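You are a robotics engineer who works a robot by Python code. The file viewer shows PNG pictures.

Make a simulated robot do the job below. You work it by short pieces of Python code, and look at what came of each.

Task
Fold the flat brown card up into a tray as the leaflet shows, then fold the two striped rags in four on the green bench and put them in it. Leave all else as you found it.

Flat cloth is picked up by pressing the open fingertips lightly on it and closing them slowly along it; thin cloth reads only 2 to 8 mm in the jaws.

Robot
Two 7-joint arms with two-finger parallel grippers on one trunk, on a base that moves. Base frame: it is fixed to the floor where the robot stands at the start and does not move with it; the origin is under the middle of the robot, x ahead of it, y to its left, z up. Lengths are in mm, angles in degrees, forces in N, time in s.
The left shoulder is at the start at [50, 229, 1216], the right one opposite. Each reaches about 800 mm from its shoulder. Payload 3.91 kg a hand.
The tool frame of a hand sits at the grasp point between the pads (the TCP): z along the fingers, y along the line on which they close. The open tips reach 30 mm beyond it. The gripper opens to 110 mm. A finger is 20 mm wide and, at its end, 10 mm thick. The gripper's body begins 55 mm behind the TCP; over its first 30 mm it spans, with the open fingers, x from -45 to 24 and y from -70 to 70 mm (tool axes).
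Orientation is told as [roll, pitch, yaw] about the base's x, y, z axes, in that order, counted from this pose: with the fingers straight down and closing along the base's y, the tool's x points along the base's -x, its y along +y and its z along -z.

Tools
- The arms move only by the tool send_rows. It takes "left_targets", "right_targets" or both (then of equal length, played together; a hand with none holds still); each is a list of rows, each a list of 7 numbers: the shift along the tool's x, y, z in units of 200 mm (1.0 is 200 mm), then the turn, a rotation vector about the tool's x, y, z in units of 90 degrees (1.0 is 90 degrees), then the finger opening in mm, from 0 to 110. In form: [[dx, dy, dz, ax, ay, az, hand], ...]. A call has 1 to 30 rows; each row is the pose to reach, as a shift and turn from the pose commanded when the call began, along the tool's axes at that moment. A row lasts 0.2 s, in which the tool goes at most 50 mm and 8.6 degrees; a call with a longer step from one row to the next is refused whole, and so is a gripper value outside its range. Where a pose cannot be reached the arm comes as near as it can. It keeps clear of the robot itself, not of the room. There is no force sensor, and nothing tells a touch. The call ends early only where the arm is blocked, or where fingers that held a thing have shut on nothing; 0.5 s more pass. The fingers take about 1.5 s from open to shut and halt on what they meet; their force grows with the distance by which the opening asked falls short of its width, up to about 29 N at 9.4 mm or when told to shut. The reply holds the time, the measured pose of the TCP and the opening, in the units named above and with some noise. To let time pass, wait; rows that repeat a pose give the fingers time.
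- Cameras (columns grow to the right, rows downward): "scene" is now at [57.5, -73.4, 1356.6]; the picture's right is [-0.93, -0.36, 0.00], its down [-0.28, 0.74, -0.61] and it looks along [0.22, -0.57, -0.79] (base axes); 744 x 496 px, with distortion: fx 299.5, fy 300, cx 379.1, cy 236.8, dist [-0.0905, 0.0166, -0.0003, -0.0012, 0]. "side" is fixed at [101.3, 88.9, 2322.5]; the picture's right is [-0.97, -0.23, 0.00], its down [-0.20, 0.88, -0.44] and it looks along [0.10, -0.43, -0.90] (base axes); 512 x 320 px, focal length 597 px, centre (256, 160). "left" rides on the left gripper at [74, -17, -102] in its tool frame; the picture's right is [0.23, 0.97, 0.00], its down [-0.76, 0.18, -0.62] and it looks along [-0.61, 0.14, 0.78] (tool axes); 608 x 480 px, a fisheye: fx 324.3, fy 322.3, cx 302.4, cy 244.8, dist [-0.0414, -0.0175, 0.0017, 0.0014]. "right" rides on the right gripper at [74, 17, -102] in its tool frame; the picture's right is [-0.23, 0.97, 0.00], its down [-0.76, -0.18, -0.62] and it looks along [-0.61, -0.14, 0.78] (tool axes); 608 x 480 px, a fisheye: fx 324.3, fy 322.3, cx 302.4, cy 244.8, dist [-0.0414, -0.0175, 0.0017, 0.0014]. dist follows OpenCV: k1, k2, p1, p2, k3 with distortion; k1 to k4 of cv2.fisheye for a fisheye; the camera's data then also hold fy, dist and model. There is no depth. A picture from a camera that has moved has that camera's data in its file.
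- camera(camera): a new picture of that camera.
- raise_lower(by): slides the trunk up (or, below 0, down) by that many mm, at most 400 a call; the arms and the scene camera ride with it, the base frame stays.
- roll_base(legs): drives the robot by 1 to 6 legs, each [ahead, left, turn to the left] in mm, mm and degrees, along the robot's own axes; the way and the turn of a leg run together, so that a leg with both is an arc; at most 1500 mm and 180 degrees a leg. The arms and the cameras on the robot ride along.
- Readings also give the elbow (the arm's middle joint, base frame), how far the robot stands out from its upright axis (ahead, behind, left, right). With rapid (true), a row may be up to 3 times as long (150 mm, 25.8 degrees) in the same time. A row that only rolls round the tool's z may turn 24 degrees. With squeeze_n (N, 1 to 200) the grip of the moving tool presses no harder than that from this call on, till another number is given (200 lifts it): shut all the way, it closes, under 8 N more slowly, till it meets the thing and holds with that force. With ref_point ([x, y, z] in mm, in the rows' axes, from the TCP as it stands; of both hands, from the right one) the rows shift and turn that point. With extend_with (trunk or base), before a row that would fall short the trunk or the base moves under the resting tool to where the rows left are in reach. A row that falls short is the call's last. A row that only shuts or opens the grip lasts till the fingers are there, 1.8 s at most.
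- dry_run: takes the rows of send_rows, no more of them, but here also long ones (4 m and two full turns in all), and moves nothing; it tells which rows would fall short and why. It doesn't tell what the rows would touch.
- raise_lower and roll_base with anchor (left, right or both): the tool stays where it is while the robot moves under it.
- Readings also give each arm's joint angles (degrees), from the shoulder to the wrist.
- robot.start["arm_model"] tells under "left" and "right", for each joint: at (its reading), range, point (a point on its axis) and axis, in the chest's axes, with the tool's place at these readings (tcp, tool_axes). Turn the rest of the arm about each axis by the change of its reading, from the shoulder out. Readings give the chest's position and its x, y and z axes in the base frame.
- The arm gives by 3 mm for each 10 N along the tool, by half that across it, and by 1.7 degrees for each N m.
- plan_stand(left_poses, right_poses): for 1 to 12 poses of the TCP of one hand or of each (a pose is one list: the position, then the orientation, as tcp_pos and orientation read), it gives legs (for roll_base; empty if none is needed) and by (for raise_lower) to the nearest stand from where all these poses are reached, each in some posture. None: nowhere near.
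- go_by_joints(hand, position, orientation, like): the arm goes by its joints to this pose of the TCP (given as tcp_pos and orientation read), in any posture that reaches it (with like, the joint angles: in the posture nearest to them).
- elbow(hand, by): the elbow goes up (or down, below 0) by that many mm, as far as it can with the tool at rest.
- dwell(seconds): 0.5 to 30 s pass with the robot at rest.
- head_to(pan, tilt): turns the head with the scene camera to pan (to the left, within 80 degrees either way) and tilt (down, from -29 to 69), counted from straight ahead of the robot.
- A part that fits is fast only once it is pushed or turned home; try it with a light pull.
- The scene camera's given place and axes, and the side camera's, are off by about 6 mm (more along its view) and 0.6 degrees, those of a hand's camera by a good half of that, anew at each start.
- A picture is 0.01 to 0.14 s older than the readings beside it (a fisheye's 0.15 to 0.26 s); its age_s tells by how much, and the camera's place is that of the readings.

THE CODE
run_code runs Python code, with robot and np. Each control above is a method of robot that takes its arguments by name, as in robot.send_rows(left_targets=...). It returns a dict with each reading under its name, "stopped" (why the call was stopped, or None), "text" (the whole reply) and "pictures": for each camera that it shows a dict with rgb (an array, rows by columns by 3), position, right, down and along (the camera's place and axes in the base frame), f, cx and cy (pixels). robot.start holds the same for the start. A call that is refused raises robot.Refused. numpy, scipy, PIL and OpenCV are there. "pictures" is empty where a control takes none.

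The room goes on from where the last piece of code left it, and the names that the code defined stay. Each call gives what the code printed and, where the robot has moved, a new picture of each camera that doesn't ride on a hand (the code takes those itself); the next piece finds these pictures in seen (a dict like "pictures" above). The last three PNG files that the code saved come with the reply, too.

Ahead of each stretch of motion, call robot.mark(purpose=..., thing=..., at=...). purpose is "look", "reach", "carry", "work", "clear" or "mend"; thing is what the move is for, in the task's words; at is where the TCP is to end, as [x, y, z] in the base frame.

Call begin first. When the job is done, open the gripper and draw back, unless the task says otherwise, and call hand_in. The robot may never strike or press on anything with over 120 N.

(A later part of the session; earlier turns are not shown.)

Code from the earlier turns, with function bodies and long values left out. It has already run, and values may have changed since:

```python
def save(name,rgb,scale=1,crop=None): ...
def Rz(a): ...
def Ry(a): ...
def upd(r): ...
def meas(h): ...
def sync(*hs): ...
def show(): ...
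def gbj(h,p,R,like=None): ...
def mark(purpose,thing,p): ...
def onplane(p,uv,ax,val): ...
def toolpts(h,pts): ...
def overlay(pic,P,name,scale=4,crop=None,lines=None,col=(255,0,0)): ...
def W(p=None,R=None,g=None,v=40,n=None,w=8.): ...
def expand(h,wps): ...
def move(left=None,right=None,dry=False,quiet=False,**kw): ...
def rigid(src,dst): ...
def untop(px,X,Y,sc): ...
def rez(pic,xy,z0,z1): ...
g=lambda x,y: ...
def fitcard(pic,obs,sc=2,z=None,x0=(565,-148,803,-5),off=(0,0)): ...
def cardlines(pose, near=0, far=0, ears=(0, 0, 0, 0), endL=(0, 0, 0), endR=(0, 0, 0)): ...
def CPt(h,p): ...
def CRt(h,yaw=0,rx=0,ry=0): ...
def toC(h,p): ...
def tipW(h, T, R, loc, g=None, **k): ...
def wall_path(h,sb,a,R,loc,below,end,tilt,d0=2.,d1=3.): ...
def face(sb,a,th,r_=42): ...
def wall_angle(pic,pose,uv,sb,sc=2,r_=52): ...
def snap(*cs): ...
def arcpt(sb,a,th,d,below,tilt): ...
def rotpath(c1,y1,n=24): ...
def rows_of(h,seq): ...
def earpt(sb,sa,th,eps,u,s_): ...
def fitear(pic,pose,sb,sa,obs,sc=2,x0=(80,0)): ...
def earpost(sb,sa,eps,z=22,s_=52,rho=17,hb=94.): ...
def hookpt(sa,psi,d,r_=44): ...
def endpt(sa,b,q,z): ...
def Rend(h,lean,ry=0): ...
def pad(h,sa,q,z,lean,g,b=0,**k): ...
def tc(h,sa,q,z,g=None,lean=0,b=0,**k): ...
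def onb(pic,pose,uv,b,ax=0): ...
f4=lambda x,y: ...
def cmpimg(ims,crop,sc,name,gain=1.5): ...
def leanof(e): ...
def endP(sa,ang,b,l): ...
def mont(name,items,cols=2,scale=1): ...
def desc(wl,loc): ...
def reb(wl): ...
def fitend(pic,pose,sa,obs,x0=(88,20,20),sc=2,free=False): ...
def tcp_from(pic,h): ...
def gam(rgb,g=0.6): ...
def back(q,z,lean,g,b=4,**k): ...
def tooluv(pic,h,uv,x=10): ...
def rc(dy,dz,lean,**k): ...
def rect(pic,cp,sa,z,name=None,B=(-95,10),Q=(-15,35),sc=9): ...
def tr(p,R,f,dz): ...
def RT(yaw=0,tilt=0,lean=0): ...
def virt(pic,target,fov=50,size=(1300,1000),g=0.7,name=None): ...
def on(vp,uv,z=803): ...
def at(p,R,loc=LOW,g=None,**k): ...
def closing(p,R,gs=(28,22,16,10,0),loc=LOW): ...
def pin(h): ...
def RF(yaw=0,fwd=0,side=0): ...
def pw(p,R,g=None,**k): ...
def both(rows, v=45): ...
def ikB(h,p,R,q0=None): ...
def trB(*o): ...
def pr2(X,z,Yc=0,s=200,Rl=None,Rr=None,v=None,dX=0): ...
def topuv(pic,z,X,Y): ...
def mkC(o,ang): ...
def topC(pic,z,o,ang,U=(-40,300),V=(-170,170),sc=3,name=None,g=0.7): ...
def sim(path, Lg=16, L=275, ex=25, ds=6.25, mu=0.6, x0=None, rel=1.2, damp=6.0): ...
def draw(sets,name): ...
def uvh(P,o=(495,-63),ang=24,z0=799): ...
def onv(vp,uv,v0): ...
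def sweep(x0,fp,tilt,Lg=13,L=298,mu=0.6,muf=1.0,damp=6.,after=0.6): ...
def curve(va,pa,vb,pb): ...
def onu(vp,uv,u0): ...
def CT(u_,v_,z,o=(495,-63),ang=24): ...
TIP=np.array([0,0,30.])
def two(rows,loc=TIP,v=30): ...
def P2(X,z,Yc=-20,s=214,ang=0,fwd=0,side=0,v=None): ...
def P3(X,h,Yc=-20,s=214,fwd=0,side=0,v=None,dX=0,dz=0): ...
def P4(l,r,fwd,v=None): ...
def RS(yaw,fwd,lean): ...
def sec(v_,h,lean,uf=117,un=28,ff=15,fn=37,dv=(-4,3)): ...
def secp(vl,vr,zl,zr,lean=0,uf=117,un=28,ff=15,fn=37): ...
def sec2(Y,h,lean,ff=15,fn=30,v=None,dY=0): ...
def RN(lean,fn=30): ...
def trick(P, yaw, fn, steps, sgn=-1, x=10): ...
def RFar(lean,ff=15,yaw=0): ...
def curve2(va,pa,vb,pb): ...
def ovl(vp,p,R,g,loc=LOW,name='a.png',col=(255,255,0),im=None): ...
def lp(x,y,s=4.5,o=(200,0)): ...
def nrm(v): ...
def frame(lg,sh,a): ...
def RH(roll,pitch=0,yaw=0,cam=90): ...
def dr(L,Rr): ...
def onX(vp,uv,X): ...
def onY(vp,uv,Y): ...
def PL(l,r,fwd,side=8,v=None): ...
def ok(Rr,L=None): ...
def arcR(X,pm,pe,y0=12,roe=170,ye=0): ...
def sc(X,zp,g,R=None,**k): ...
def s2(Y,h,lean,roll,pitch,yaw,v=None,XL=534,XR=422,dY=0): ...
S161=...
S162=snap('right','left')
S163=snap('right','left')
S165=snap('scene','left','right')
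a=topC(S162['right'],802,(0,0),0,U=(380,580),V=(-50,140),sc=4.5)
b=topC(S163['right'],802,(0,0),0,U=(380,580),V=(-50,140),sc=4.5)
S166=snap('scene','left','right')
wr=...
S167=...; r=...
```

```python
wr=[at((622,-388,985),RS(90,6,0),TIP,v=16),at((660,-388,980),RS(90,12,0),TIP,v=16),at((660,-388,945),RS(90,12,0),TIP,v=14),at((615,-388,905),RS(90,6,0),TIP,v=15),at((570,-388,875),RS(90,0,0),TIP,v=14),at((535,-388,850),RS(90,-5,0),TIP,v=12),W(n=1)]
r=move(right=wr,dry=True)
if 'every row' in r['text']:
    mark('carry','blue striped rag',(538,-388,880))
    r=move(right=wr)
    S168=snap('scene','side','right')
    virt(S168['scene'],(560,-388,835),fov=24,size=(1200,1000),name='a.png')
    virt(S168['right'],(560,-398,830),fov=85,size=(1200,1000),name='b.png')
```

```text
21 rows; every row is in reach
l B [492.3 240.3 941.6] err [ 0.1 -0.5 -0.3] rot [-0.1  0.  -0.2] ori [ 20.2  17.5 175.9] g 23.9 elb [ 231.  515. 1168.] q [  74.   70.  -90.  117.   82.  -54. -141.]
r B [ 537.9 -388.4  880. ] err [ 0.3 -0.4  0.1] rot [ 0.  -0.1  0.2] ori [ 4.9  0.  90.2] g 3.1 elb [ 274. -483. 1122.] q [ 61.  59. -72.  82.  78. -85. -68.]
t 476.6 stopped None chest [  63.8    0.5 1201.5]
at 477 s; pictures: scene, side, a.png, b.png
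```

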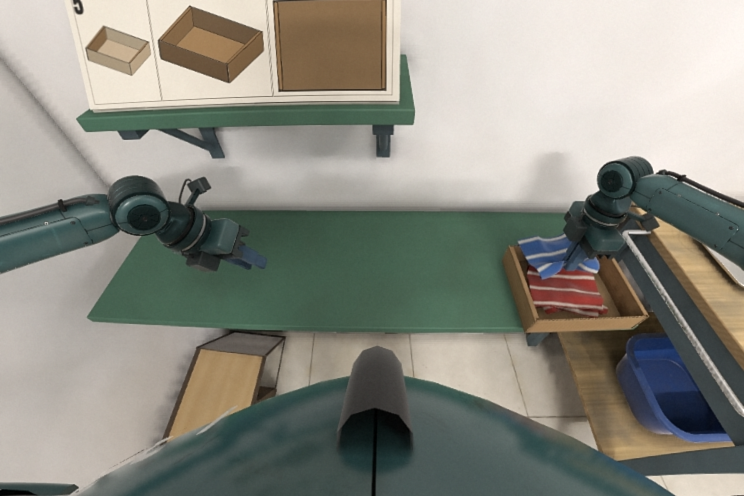

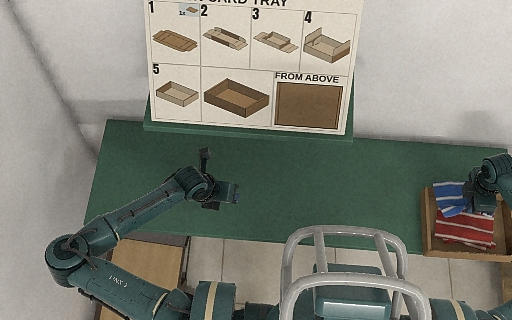

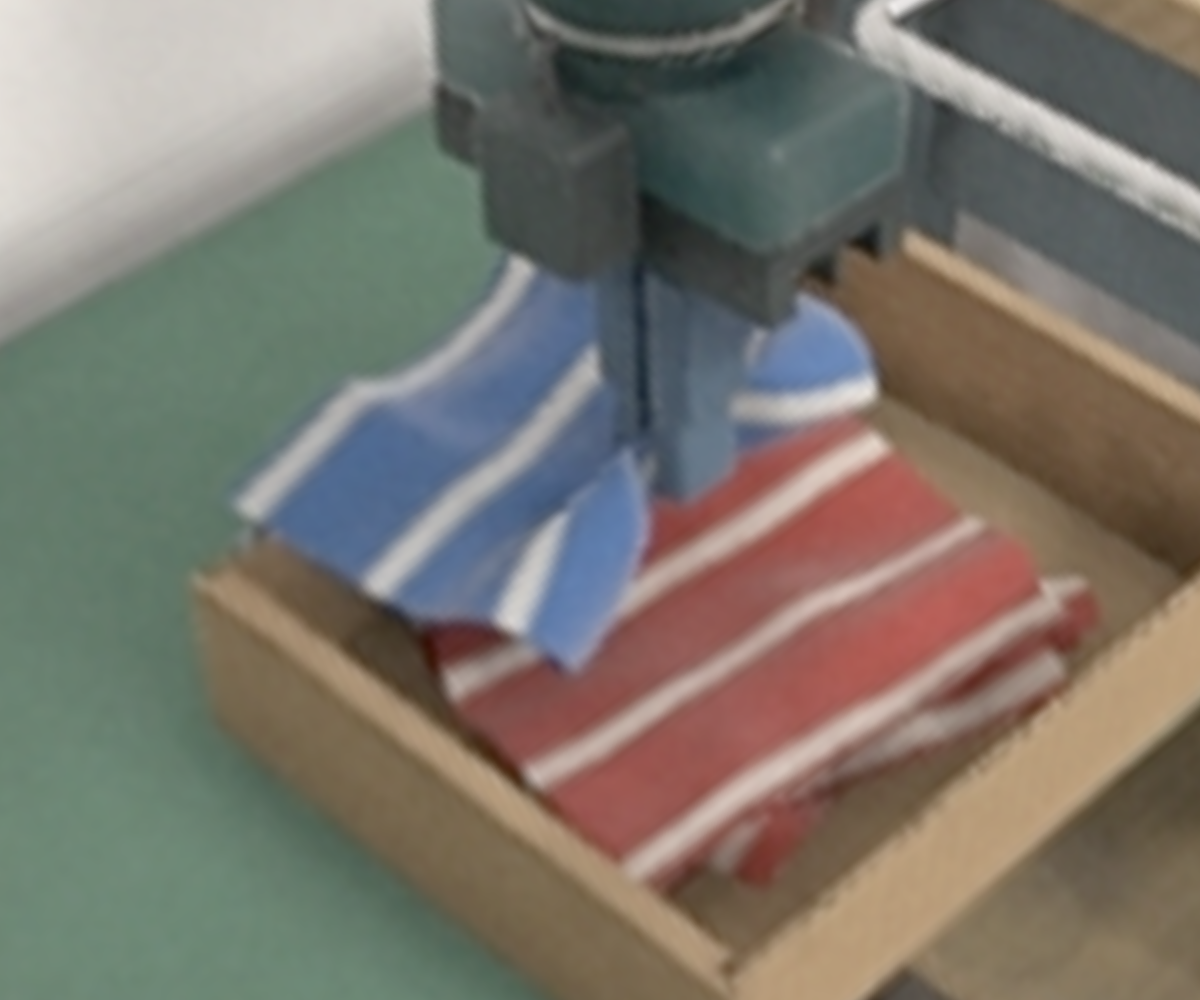

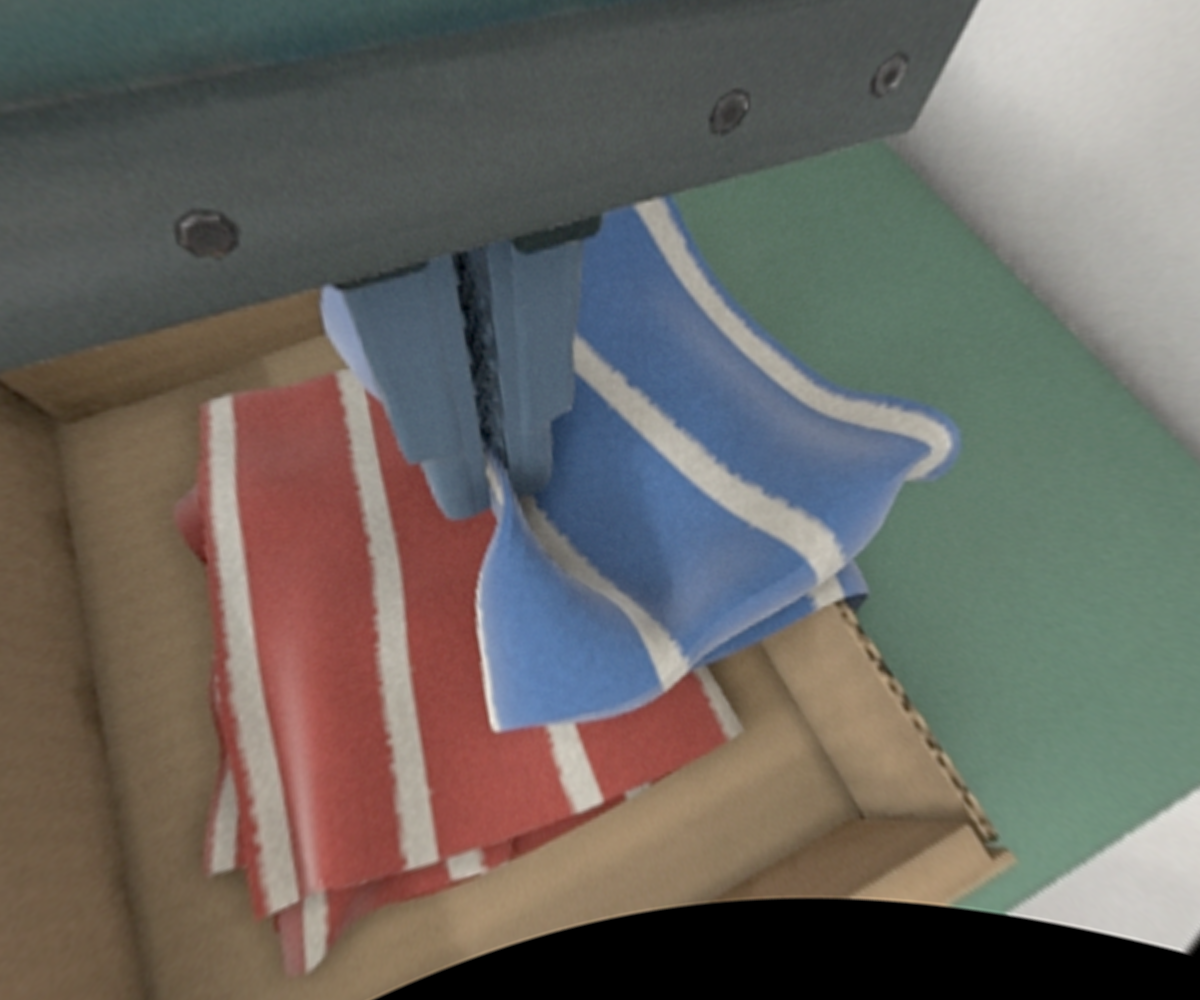

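```python
S169=snap('scene','side','right')
a=topC(S167['side'],857,(0,0),0,U=(370,690),V=(-540,-240),sc=2.8)
b=topC(S169['side'],857,(0,0),0,U=(370,690),V=(-540,-240),sc=2.8)
mont('a.png',[a,b],2)
a=topC(S167['scene'],857,(0,0),0,U=(370,690),V=(-540,-240),sc=2.8)
b=topC(S169['scene'],857,(0,0),0,U=(370,690),V=(-540,-240),sc=2.8)
mont('b.png',[a,b],2)
save('c.png',gam(S169['right']['rgb'],.7),2)
```

```text
at 477 s; pictures: a.png, b.png, c.png
```

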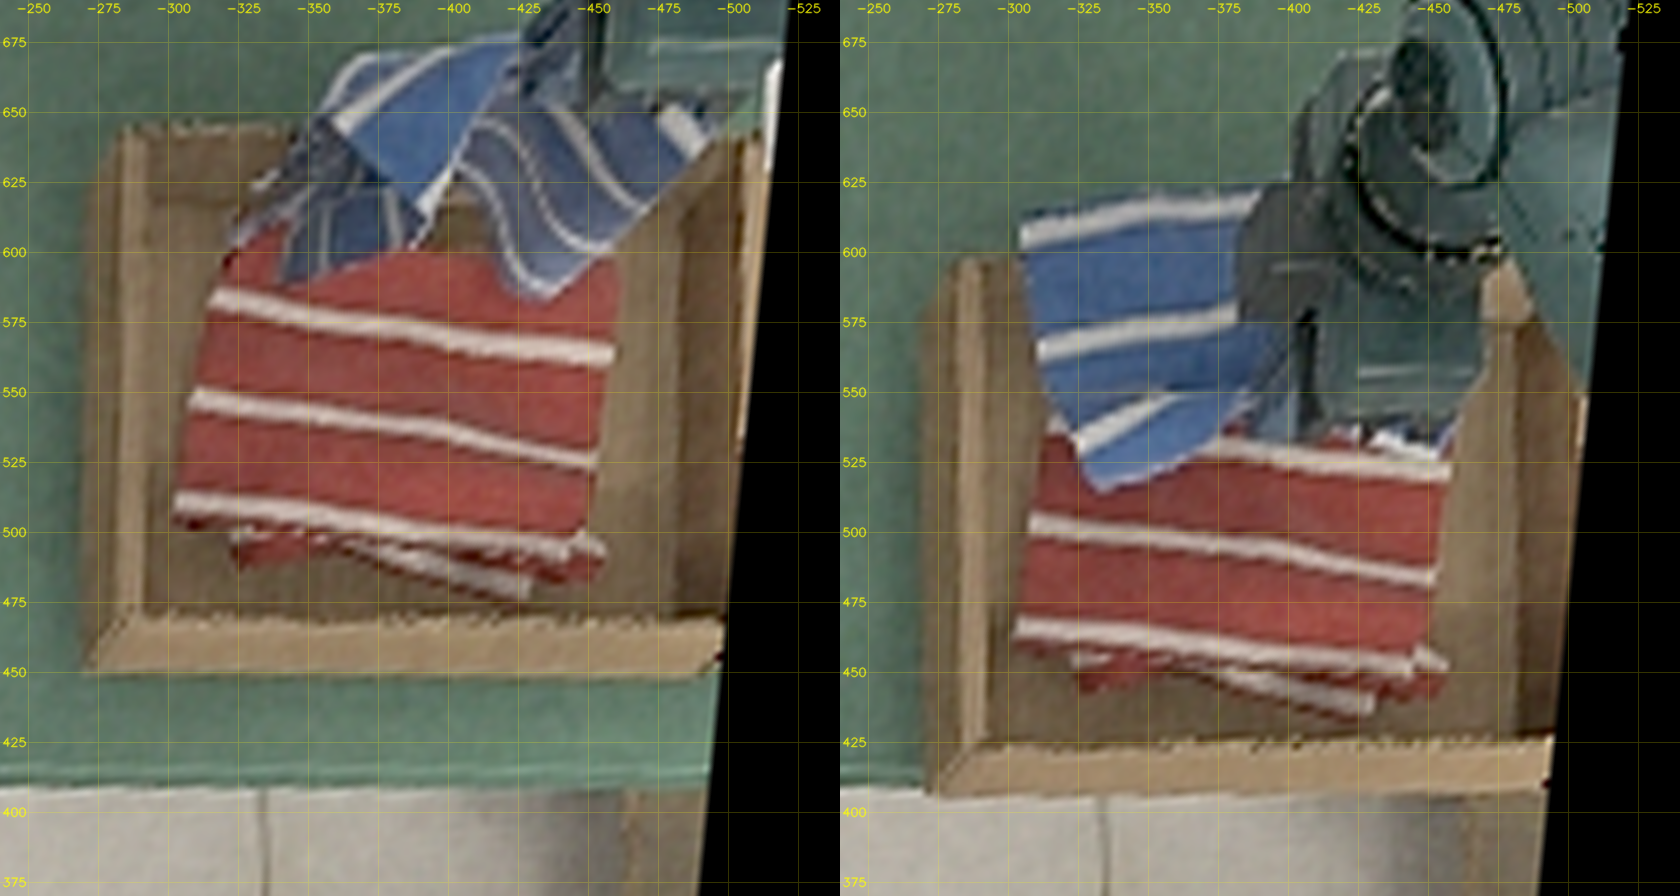

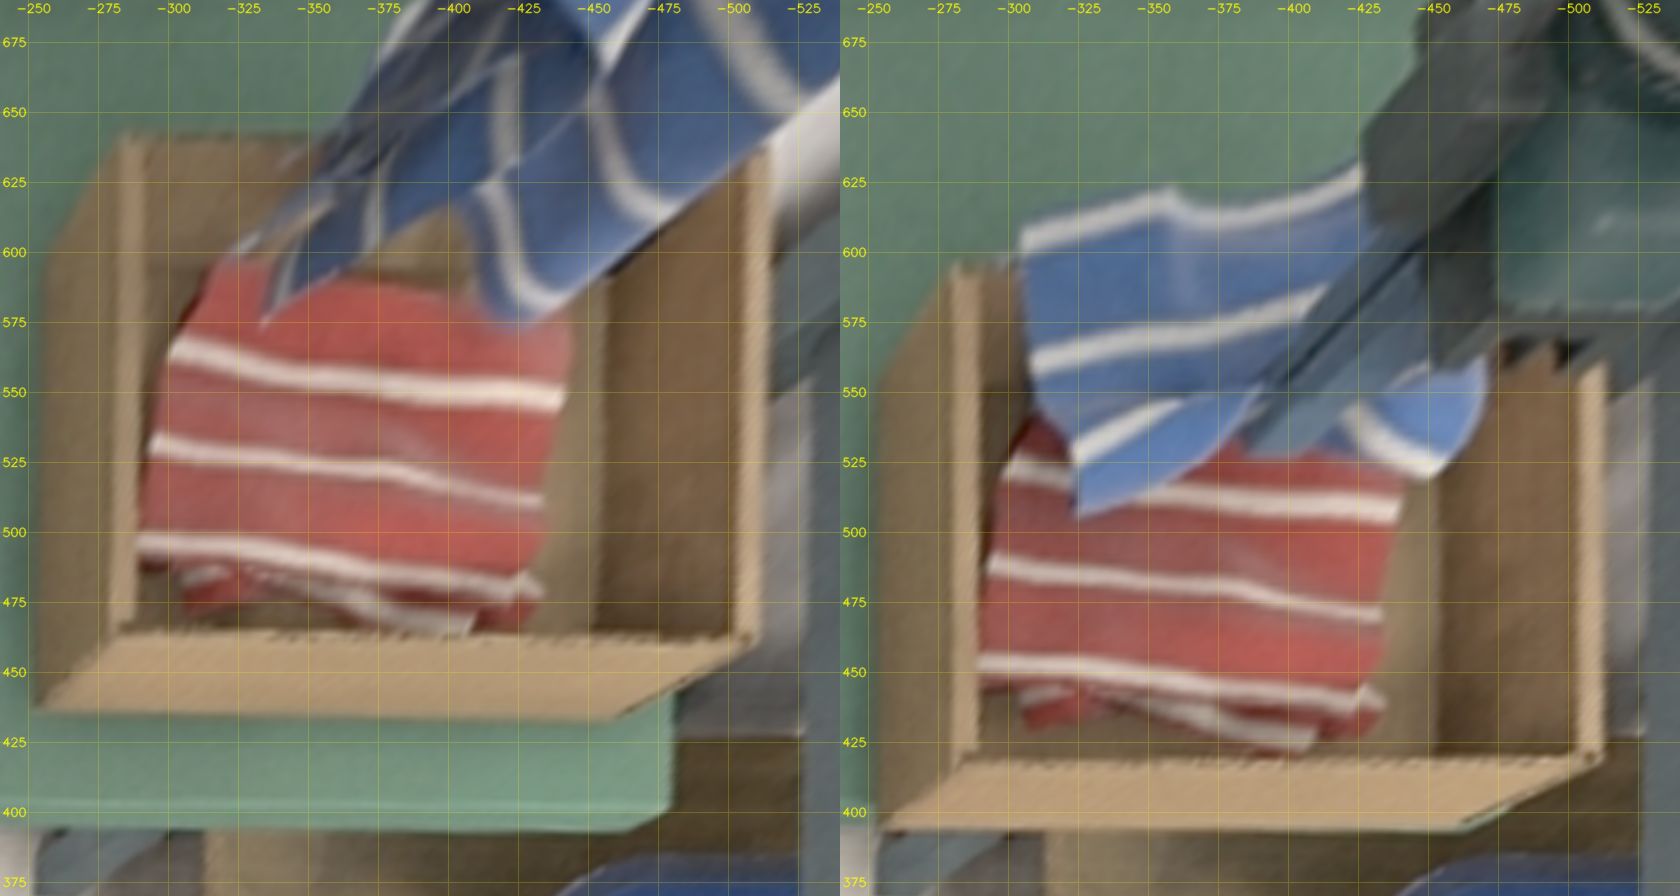

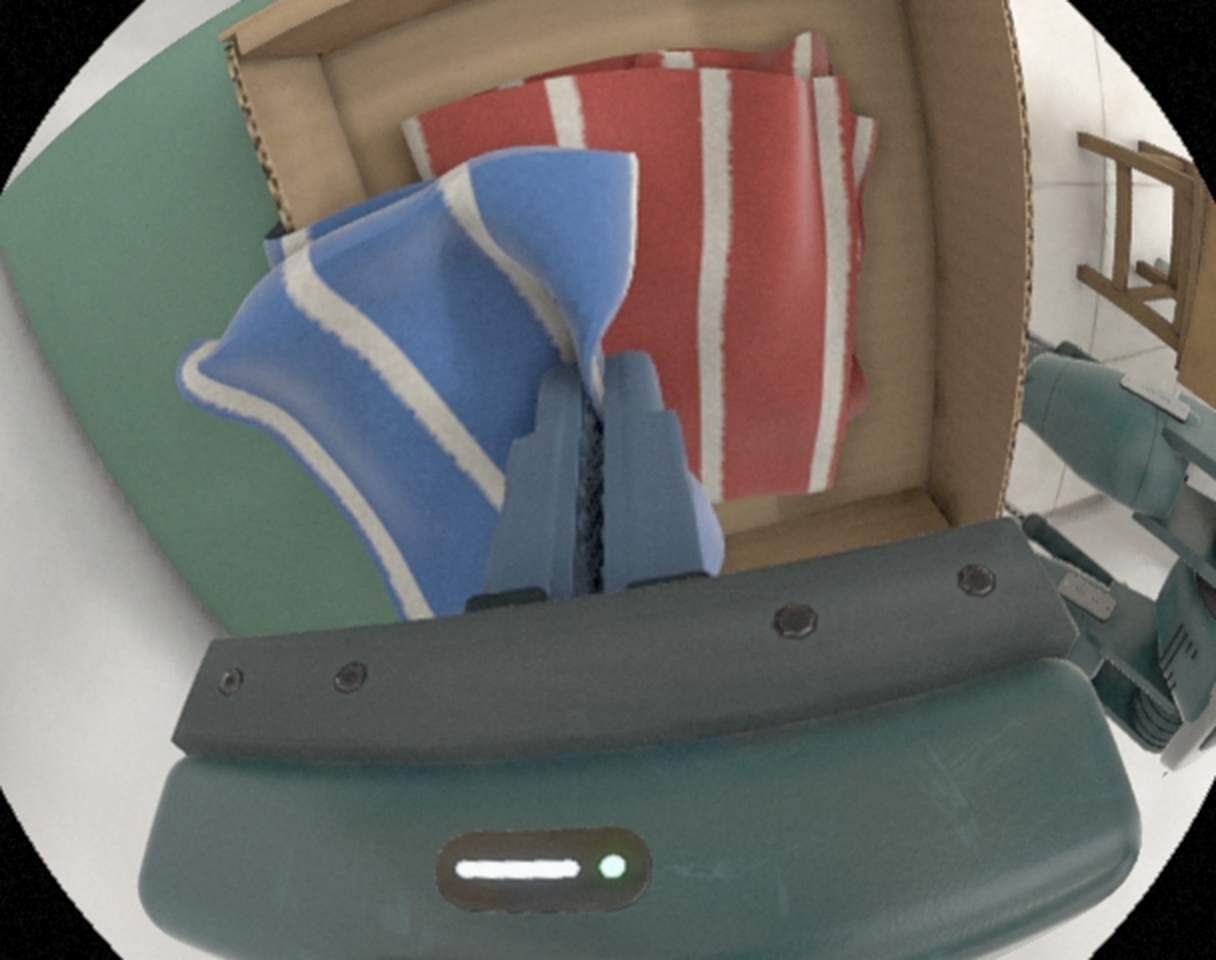

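```python
for Yp in (-388,-375):
  for fwd,lean in ((15,-40),(20,-45),(15,-50),(25,-45),(10,-45)):
    Rp=RS(-90,fwd,lean); res=[]
    for X in (395,452):
        w=at((X,Yp,832),Rp,TIP); q,e,pts=ikB('left',w['p'],Rp,np.array([70,-10,-100,50,60,-50,0.])); res.append((round(e,1),q.round().tolist(),pts[5].round().tolist()))
    L=[((450,0,930),RS(-130,15,-25)),((395,-250,900),RS(-90,fwd,-35)),((395,Yp,850),Rp),((395,Yp,832),Rp),((452,Yp,832),Rp)]
    print(Yp,fwd,lean,res,ok([((535,-388,850),RS(90,-5,0))]*3+[((535,-388,865),RS(90,-10,0)),((520,-388,872),RS(90,-14,0))],L))
```

```text
-388 15 -40 [(np.float64(52.2), [46.0, -20.0, -90.0, 69.0, 27.0, -47.0, 12.0], [337.0, -194.0, 989.0]), (np.float64(58.0), [52.0, -20.0, -90.0, 63.0, 37.0, -41.0, 6.0], [387.0, -188.0, 992.0])] left hand would fall short: row 3, 4, 5 (row 3: the arm would meet the robot's body; short by 73.0 mm and 3.0 degrees; no clear posture reaches the la
-388 20 -45 [(np.float64(43.8), [42.0, -20.0, -90.0, 70.0, 15.0, -45.0, 18.0], [320.0, -194.0, 974.0]), (np.float64(49.1), [49.0, -20.0, -90.0, 63.0, 24.0, -38.0, 15.0], [372.0, -189.0, 977.0])] left hand would fall short: row 3, 4, 5 (row 3: the arm would meet the robot's body; short by 69.0 mm and 5.0 degrees; no clear posture reaches the la
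-388 15 -50 [(np.float64(30.9), [43.0, -20.0, -90.0, 66.0, 22.0, -37.0, 15.0], [337.0, -192.0, 967.0]), (np.float64(38.6), [50.0, -20.0, -90.0, 60.0, 34.0, -31.0, 8.0], [388.0, -185.0, 969.0])] left hand would fall short: row 3, 4, 5 (row 3: the arm would meet the robot's body; short by 52.0 mm and 6.0 degrees; no clear posture reaches the la
-388 25 -45 [(np.float64(47.8), [39.0, -20.0, -90.0, 71.0, 6.0, -47.0, 23.0], [305.0, -194.0, 968.0]), (np.float64(52.0), [46.0, -20.0, -90.0, 64.0, 14.0, -41.0, 21.0], [357.0, -190.0, 972.0])] left hand would fall short: row 3, 4, 5 (row 3: the arm would meet the robot's body; short by 75.0 mm and 6.0 degrees; no clear posture reaches the la
-388 10 -45 [(np.float64(39.7), [47.0, -20.0, -90.0, 66.0, 36.0, -40.0, 7.0], [353.0, -192.0, 982.0]), (np.float64(48.0), [53.0, -20.0, -90.0, 59.0, 47.0, -35.0, -1.0], [403.0, -184.0, 985.0])] left hand would fall short: row 3, 4, 5 (row 3: the arm would meet the robot's body; short by 60.0 mm and 5.0 degrees; no clear posture reaches the la
-375 15 -40 [(np.float64(40.4), [47.0, -20.0, -90.0, 70.0, 27.0, -48.0, 12.0], [337.0, -194.0, 990.0]), (np.float64(46.1), [53.0, -20.0, -90.0, 62.0, 37.0, -42.0, 6.0], [389.0, -188.0, 993.0])] left hand would fall short: row 3, 4, 5 (row 3: the arm would meet the robot's body; short by 45.0 mm and 2.0 degrees; no clear posture reaches the la
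-375 20 -45 [(np.float64(31.8), [42.0, -20.0, -90.0, 70.0, 15.0, -46.0, 19.0], [320.0, -194.0, 975.0]), (np.float64(37.1), [49.0, -20.0, -90.0, 63.0, 25.0, -39.0, 15.0], [373.0, -189.0, 977.0])] left hand would fall short: row 3, 4, 5 (row 3: the arm would meet the robot's body; short by 54.0 mm and 5.0 degrees; no clear posture reaches the la
-375 15 -50 [(np.float64(18.7), [44.0, -20.0, -90.0, 66.0, 23.0, -38.0, 15.0], [337.0, -192.0, 967.0]), (np.float64(26.5), [50.0, -20.0, -90.0, 59.0, 35.0, -31.0, 8.0], [390.0, -185.0, 969.0])] left hand would fall short: row 3, 4, 5 (row 3: the arm would meet the robot's body; short by 34.0 mm and 4.0 degrees; no clear posture reaches the la
-375 25 -45 [(np.float64(35.9), [39.0, -20.0, -90.0, 71.0, 6.0, -48.0, 23.0], [304.0, -194.0, 969.0]), (np.float64(40.0), [47.0, -20.0, -90.0, 64.0, 14.0, -42.0, 21.0], [357.0, -190.0, 972.0])] left hand would fall short: row 3, 4, 5 (row 3: the arm would meet the robot's body; short by 61.0 mm and 5.0 degrees; no clear posture reaches the la
-375 10 -45 [(np.float64(27.7), [48.0, -20.0, -90.0, 66.0, 36.0, -41.0, 6.0], [354.0, -192.0, 983.0]), (np.float64(36.1), [53.0, -20.0, -90.0, 59.0, 48.0, -35.0, -2.0], [406.0, -184.0, 985.0])] left hand would fall short: row 3, 4, 5 (row 3: the arm would meet the robot's body; short by 44.0 mm and 3.0 degrees; no clear posture reaches the la
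at 477 s; pictures: scene, side
```

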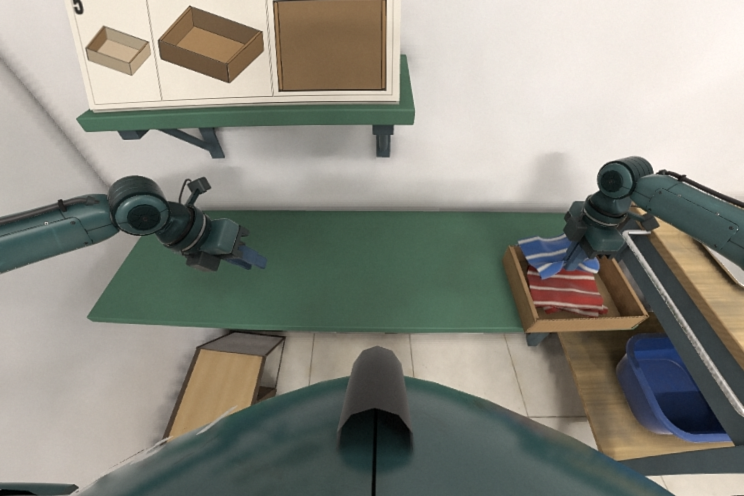

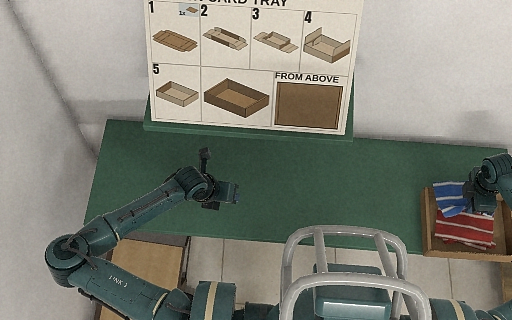

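```python
Rp=RS(-90,0,-45)
wl=[at((460,0,935),RS(-140,8,-30),TIP,g=26,v=40),at((425,-230,915),RS(-95,0,-42),TIP,g=26,v=40),at((420,-305,882),Rp,TIP,g=26,v=25),W(n=1)]
r=move(left=wl+[at((420,-330,846),Rp,TIP),at((465,-330,846),Rp,TIP)],dry=True)
if 'every row' in r['text']:
    mark('mend','tray',(420,-284,903))
    r=move(left=wl)
    S170=snap('left','scene')
    Vl=virt(S170['left'],(430,-330,850),fov=70,size=(1300,1000)); ovl(Vl,(420,-330,846),Rp,26,loc=TIP,name='a.png')
```

```text
22 rows; every row is in reach
l B [ 420.2 -284.   902.4] err [ 0.2 -0.2 -0.8] rot [0.1 0.  0.1] ori [ -0.  -44.9 -89.9] g 27.0 elb [ 360.  144. 1034.] q [ 56. -13. -83.  72.  61. -48. -11.]
r B [ 538.1 -388.1  880.1] err [ 0.5 -0.1  0.2] rot [ 0.  -0.2  0.2] ori [ 4.8  0.  90.2] g 3.1 elb [ 274. -483. 1122.] q [ 61.  59. -72.  82.  79. -85. -68.]
t 481.0 stopped None chest [  63.8    0.8 1200.6]
at 481 s; pictures: scene, side, a.png
```

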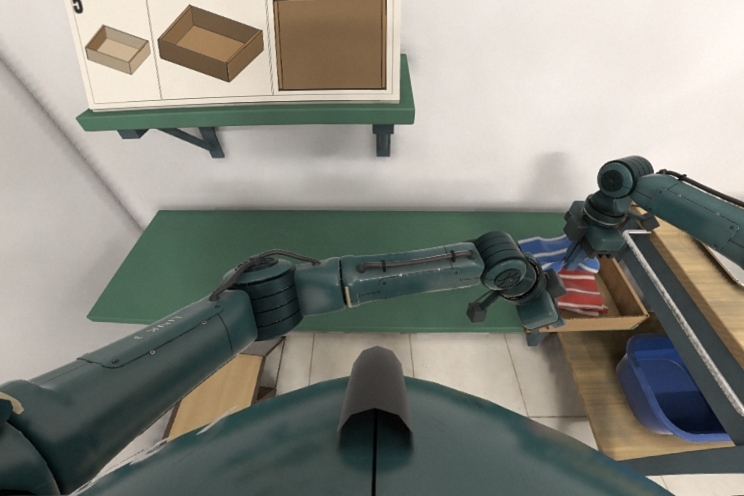

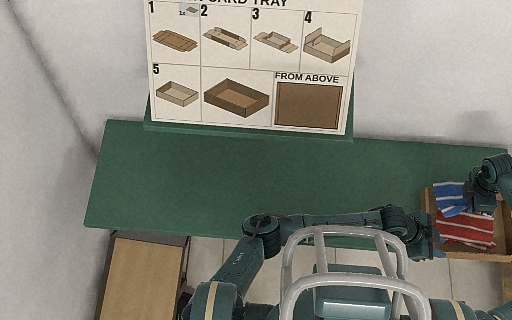

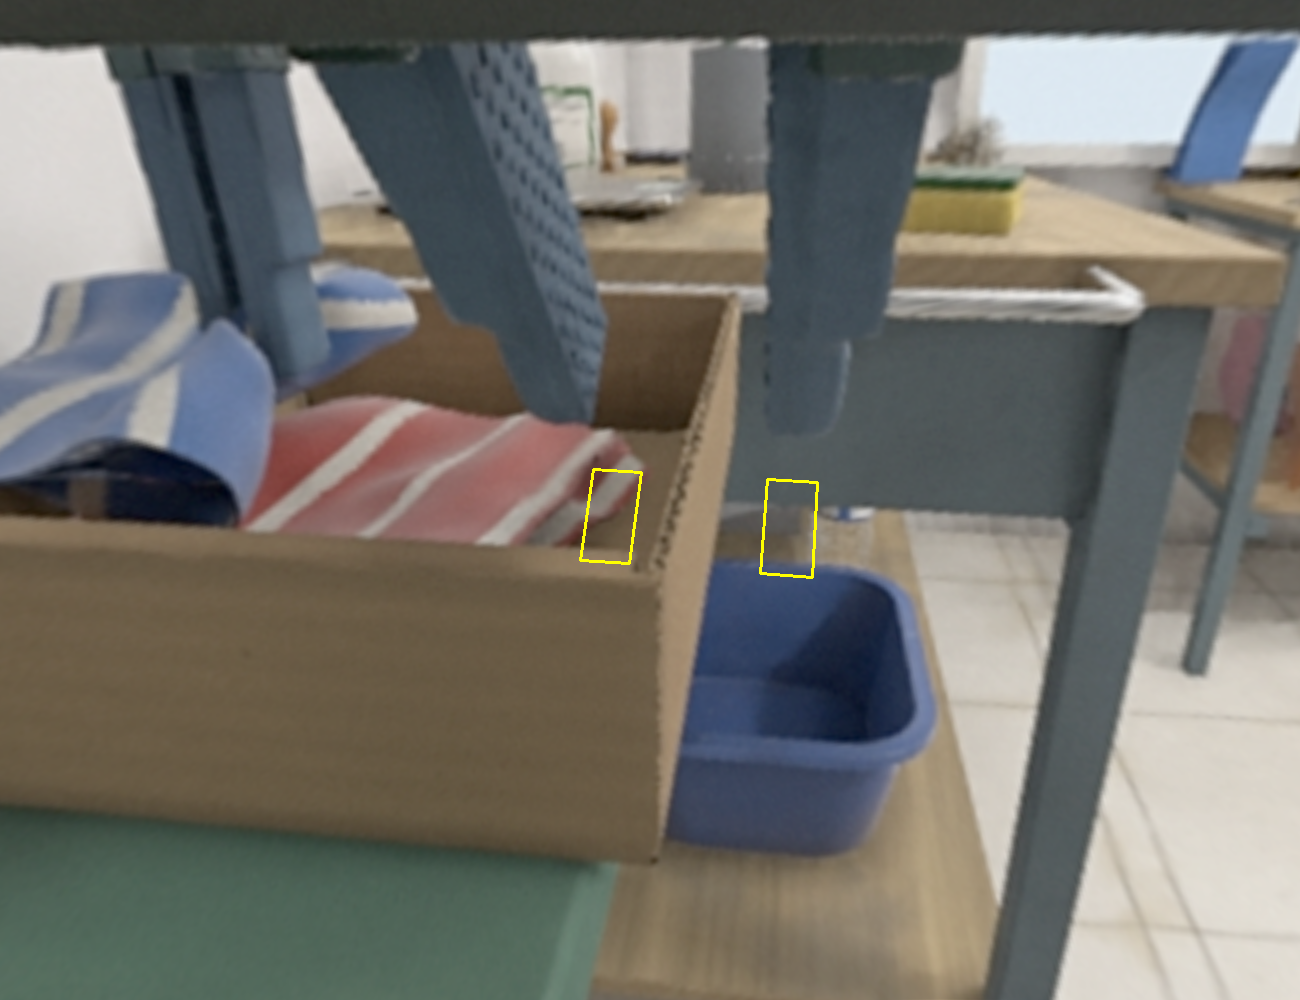

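```python
a=onY(Vl,(660,567),-287); b=onY(Vl,(735,298),-505); print(a,b)
Xw=a[0]+(b[0]-a[0])*0.2; ang=np.degrees(np.arctan2(b[0]-a[0],218)); print(Xw,ang)
Rp=Rz(ang)@RS(-90,0,-45); zt=a[2]-13
r=move(left=[at((Xw,-330,zt),Rp,TIP,g=26,v=16),W(n=1),W(g=12,n=1),W(g=0,n=2)],quiet=False)
S171=snap('left')
virt(S171['left'],(440,-330,850),fov=75,size=(1300,1000),name='a.png');
```

```text
[ 421.4 -287.   857.4] [ 426.7 -505.   857.5]
422.46 1.392696435973573
l B [ 421.7 -309.7  865.1] err [-0.2 -0.9 -0.5] rot [ 0.1  0.1 -0.2] ori [ -0.2 -44.9 -88.7] g 2.1 elb [ 342.  114. 1026.] q [ 52. -18. -84.  61.  61. -44. -16.]
r B [ 538.  -388.2  880. ] err [ 0.4 -0.2  0.1] rot [ 0.  -0.1  0.2] ori [ 4.9  0.  90.2] g 3.1 elb [ 274. -483. 1122.] q [ 61.  59. -72.  82.  79. -85. -68.]
t 483.1 stopped None chest [  63.7    0.6 1200.6]
at 483 s; pictures: scene, side, a.png
```

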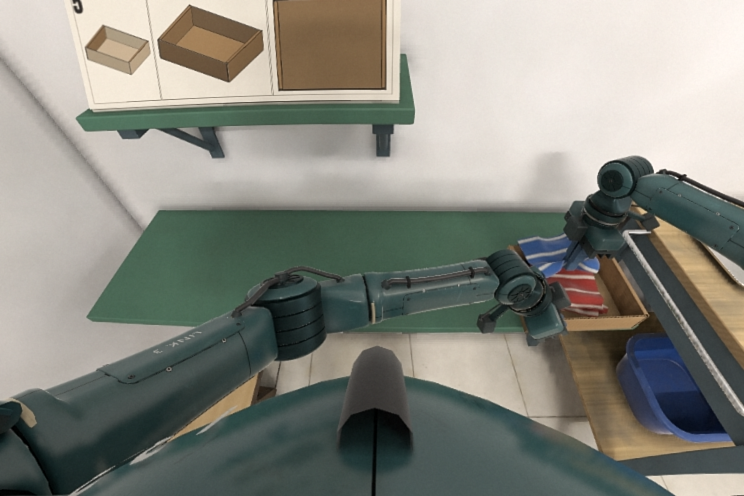

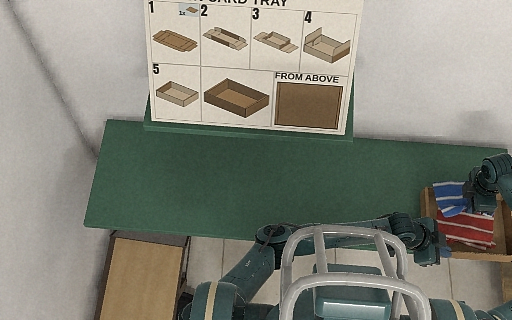

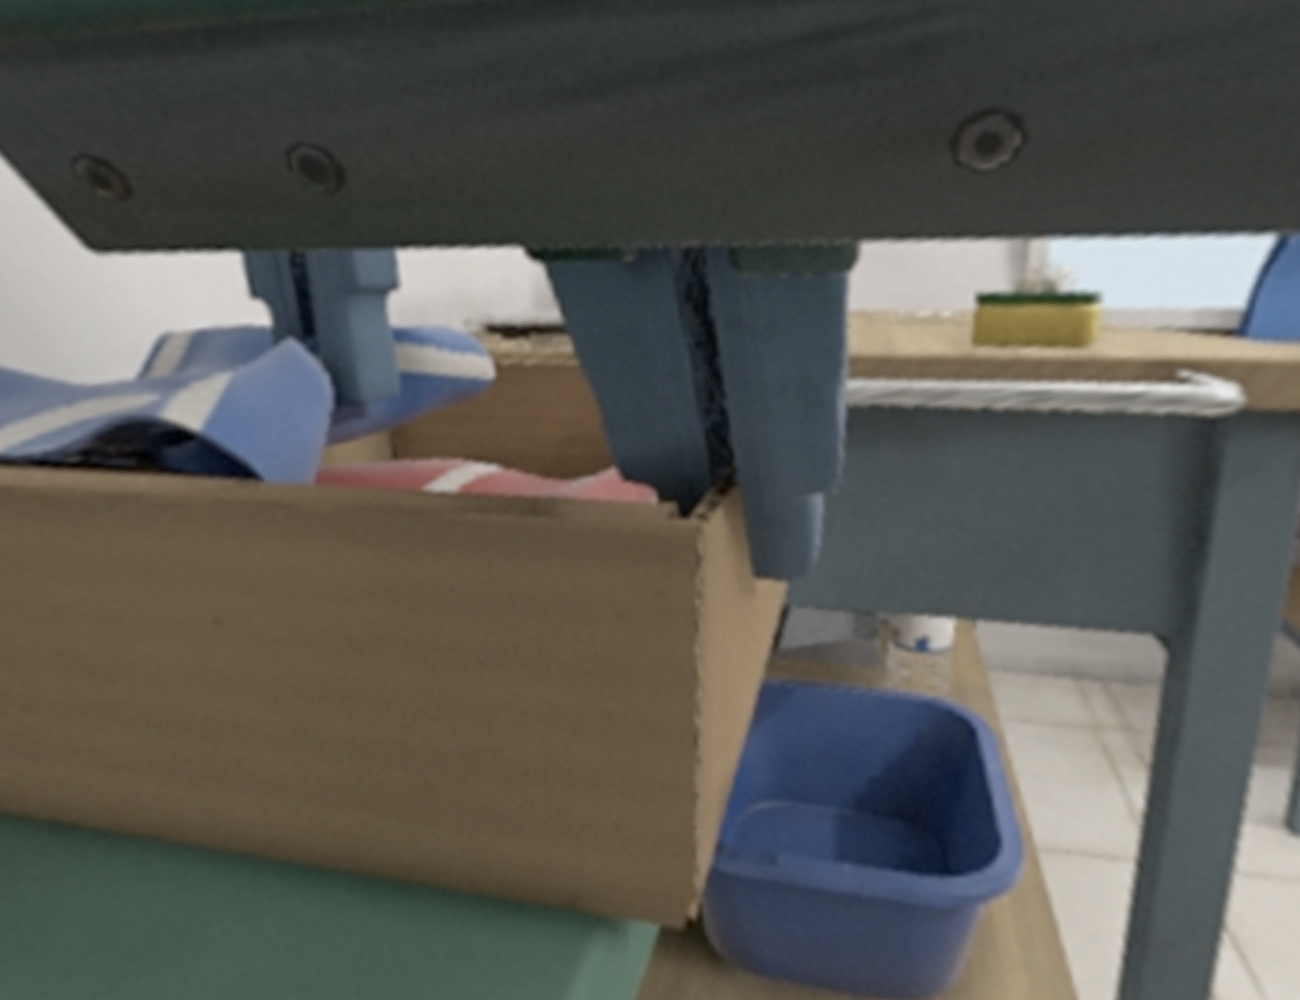

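```python
mark('mend','tray',(467,-309,866))
wl=[at((Xw+2,-330,zt+0.5),Rp,TIP,n=2),at((Xw+45,-329,zt+0.5),Rp,TIP,n=7),W(n=1)]
wr=[at((537,-388,866),RS(90,-8,0),TIP,n=2),at((526,-390,876),RS(90,-12,0),TIP,n=7),W(n=1)]
r=move(left=wl,right=wr)
S172=snap('left','right','side','scene')
virt(S172['left'],(540,-350,850),fov=85,size=(1300,900),name='a.png')
virt(S172['right'],(570,-398,830),fov=85,size=(1200,1000),name='b.png')
topC(S172['side'],857,(0,0),0,U=(370,690),V=(-540,-240),sc=2.8,name='c.png');
```

```text
l B [ 466.8 -308.3  865.7] err [-0.1 -0.5 -0.4] rot [-0.   0.2 -0. ] ori [ -0.3 -45.  -88.4] g 2.1 elb [ 351.  100. 1051.] q [ 57. -21. -85.  49.  76. -40. -28.]
r B [ 532.2 -390.5  905.3] err [ 0.  -0.5 -0. ] rot [ 0.1 -0.1 -0.1] ori [11.9 -0.1 89.9] g 3.1 elb [ 286. -477. 1128.] q [ 65.  57. -72.  79.  82. -95. -69.]
t 485.9 stopped None chest [  63.9    0.6 1201.6]
at 486 s; pictures: scene, side, a.png, b.png, c.png
```

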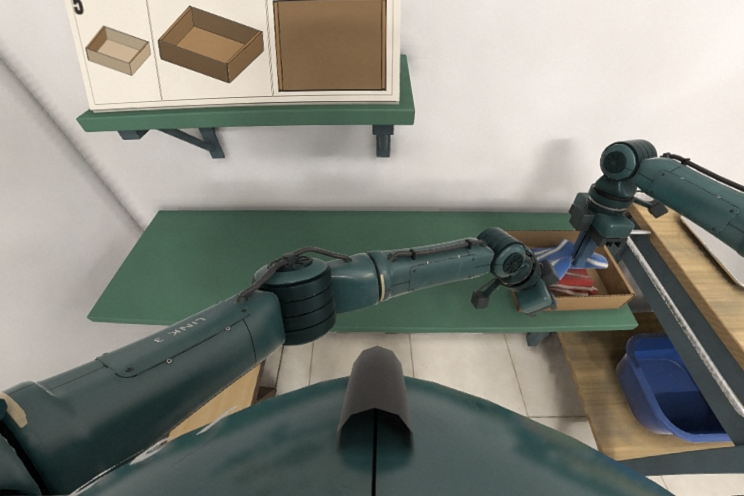

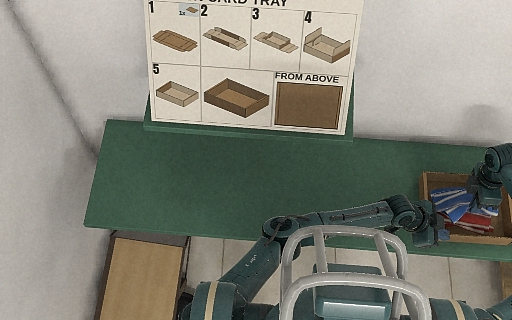

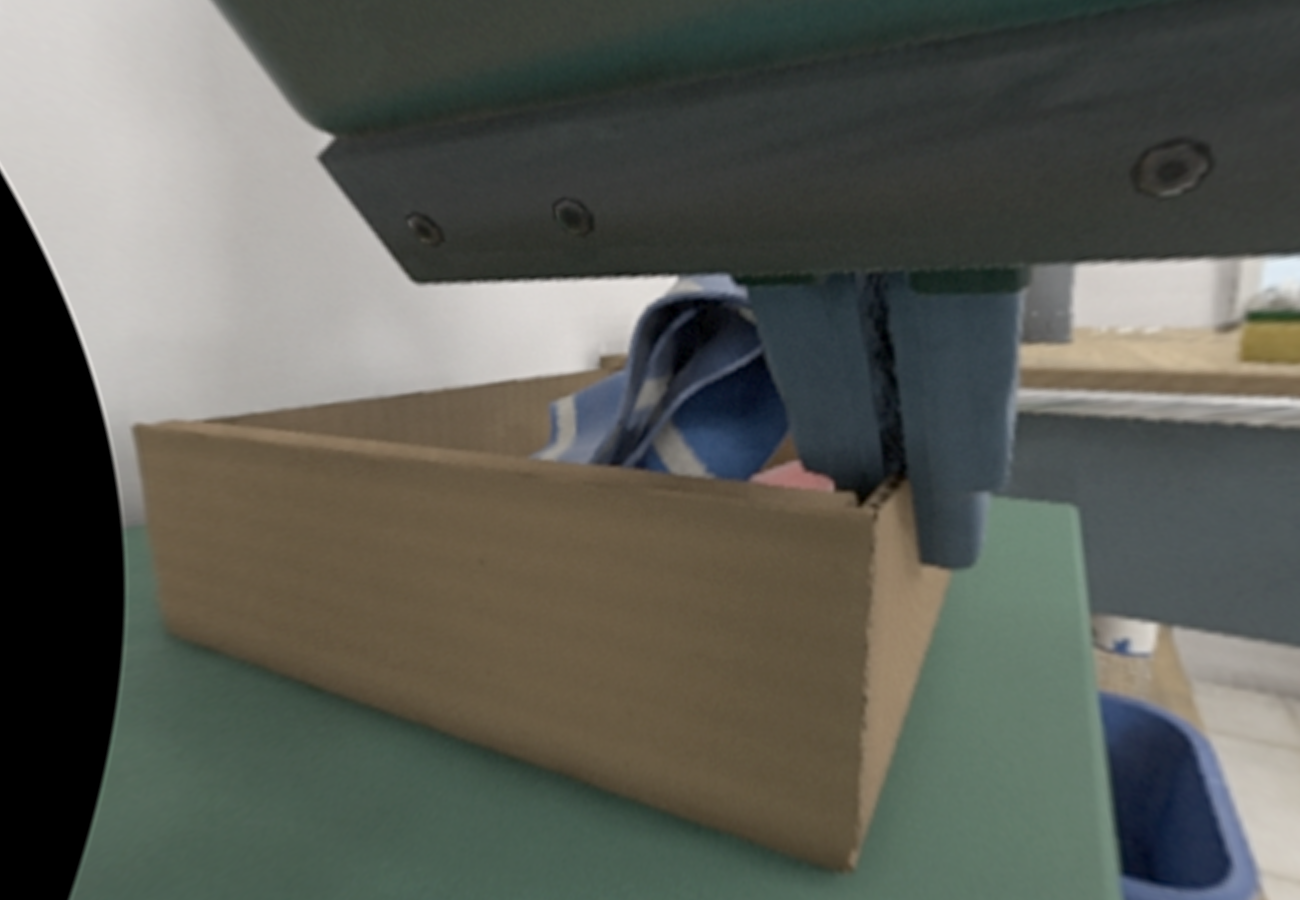

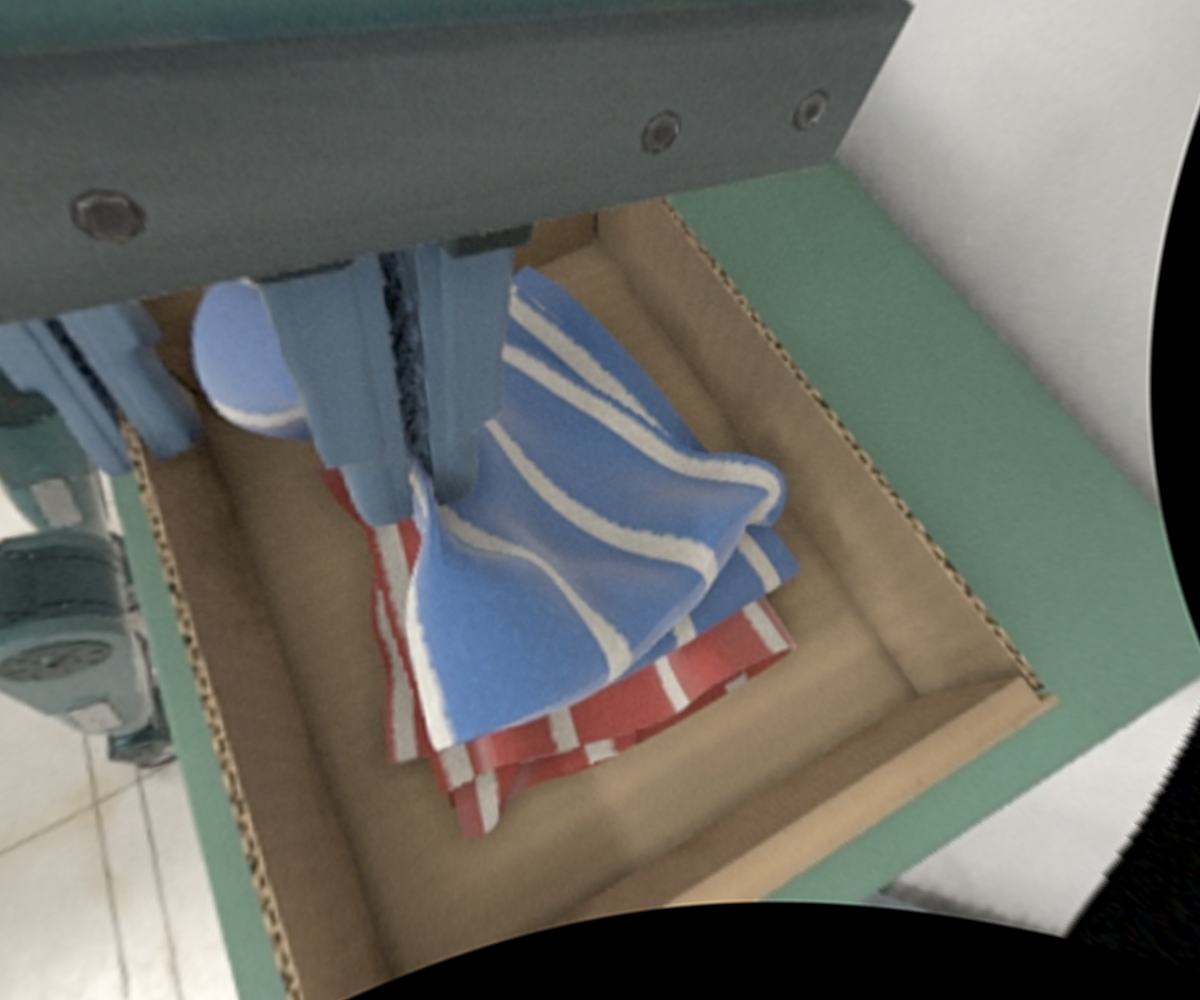

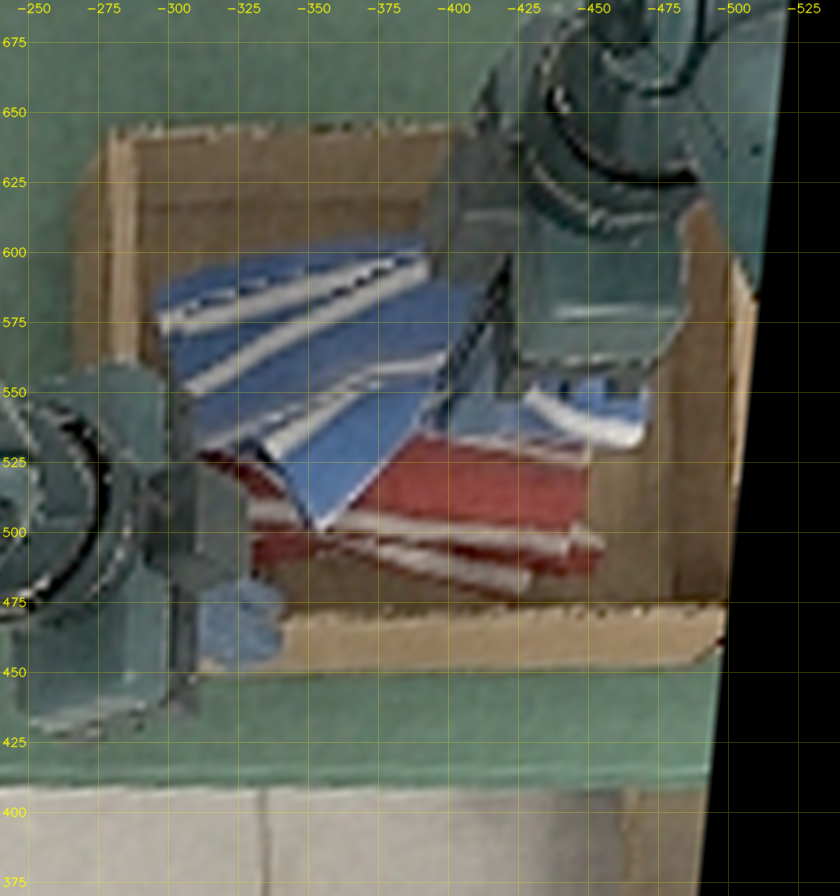

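```python
mark('clear','tray',(440,150,960))
wl=[W(g=22,n=1),at((Xw+45,-300,885),Rp,TIP,g=22,v=22),at((450,-180,925),RS(-90,4,-38),TIP,g=26,v=35),at((440,160,935),RS(-90,10,-15),TIP,g=30,v=42)]
r=move(left=wl,quiet=True)
mark('carry','blue striped rag',(513,-393,850))
wr=[at((514,-392,848),RS(90,-12,0),TIP,v=12),at((507,-393,822),RS(90,-10,0),TIP,v=9),W(n=1)]
r=move(right=wr)
S173=snap('right','side','scene')
virt(S173['scene'],(545,-388,825),fov=22,size=(1200,1000),name='a.png')
virt(S173['right'],(545,-398,820),fov=90,size=(1200,1000),name='b.png');
```

```text
l B [434.6 167.2 963.5] err [-0.2 -0.4 -0. ] rot [-0.1 -0.  -0. ] ori [ 10.  -15.1 -90. ] g 30.2 elb [ 279.  489. 1163.] q [ 77.  60. -88. 130.  75. -70. -18.]
r B [ 512.9 -394.   851.8] err [ 0.6 -1.   0.3] rot [0.1 0.1 0.1] ori [10.1 -0.1 90.1] g 3.1 elb [ 269. -483. 1112.] q [ 58.  59. -73.  81.  79. -86. -69.]
t 491.8 stopped None chest [  63.7    0.9 1200.5]
at 492 s; pictures: scene, side, a.png, b.png
```

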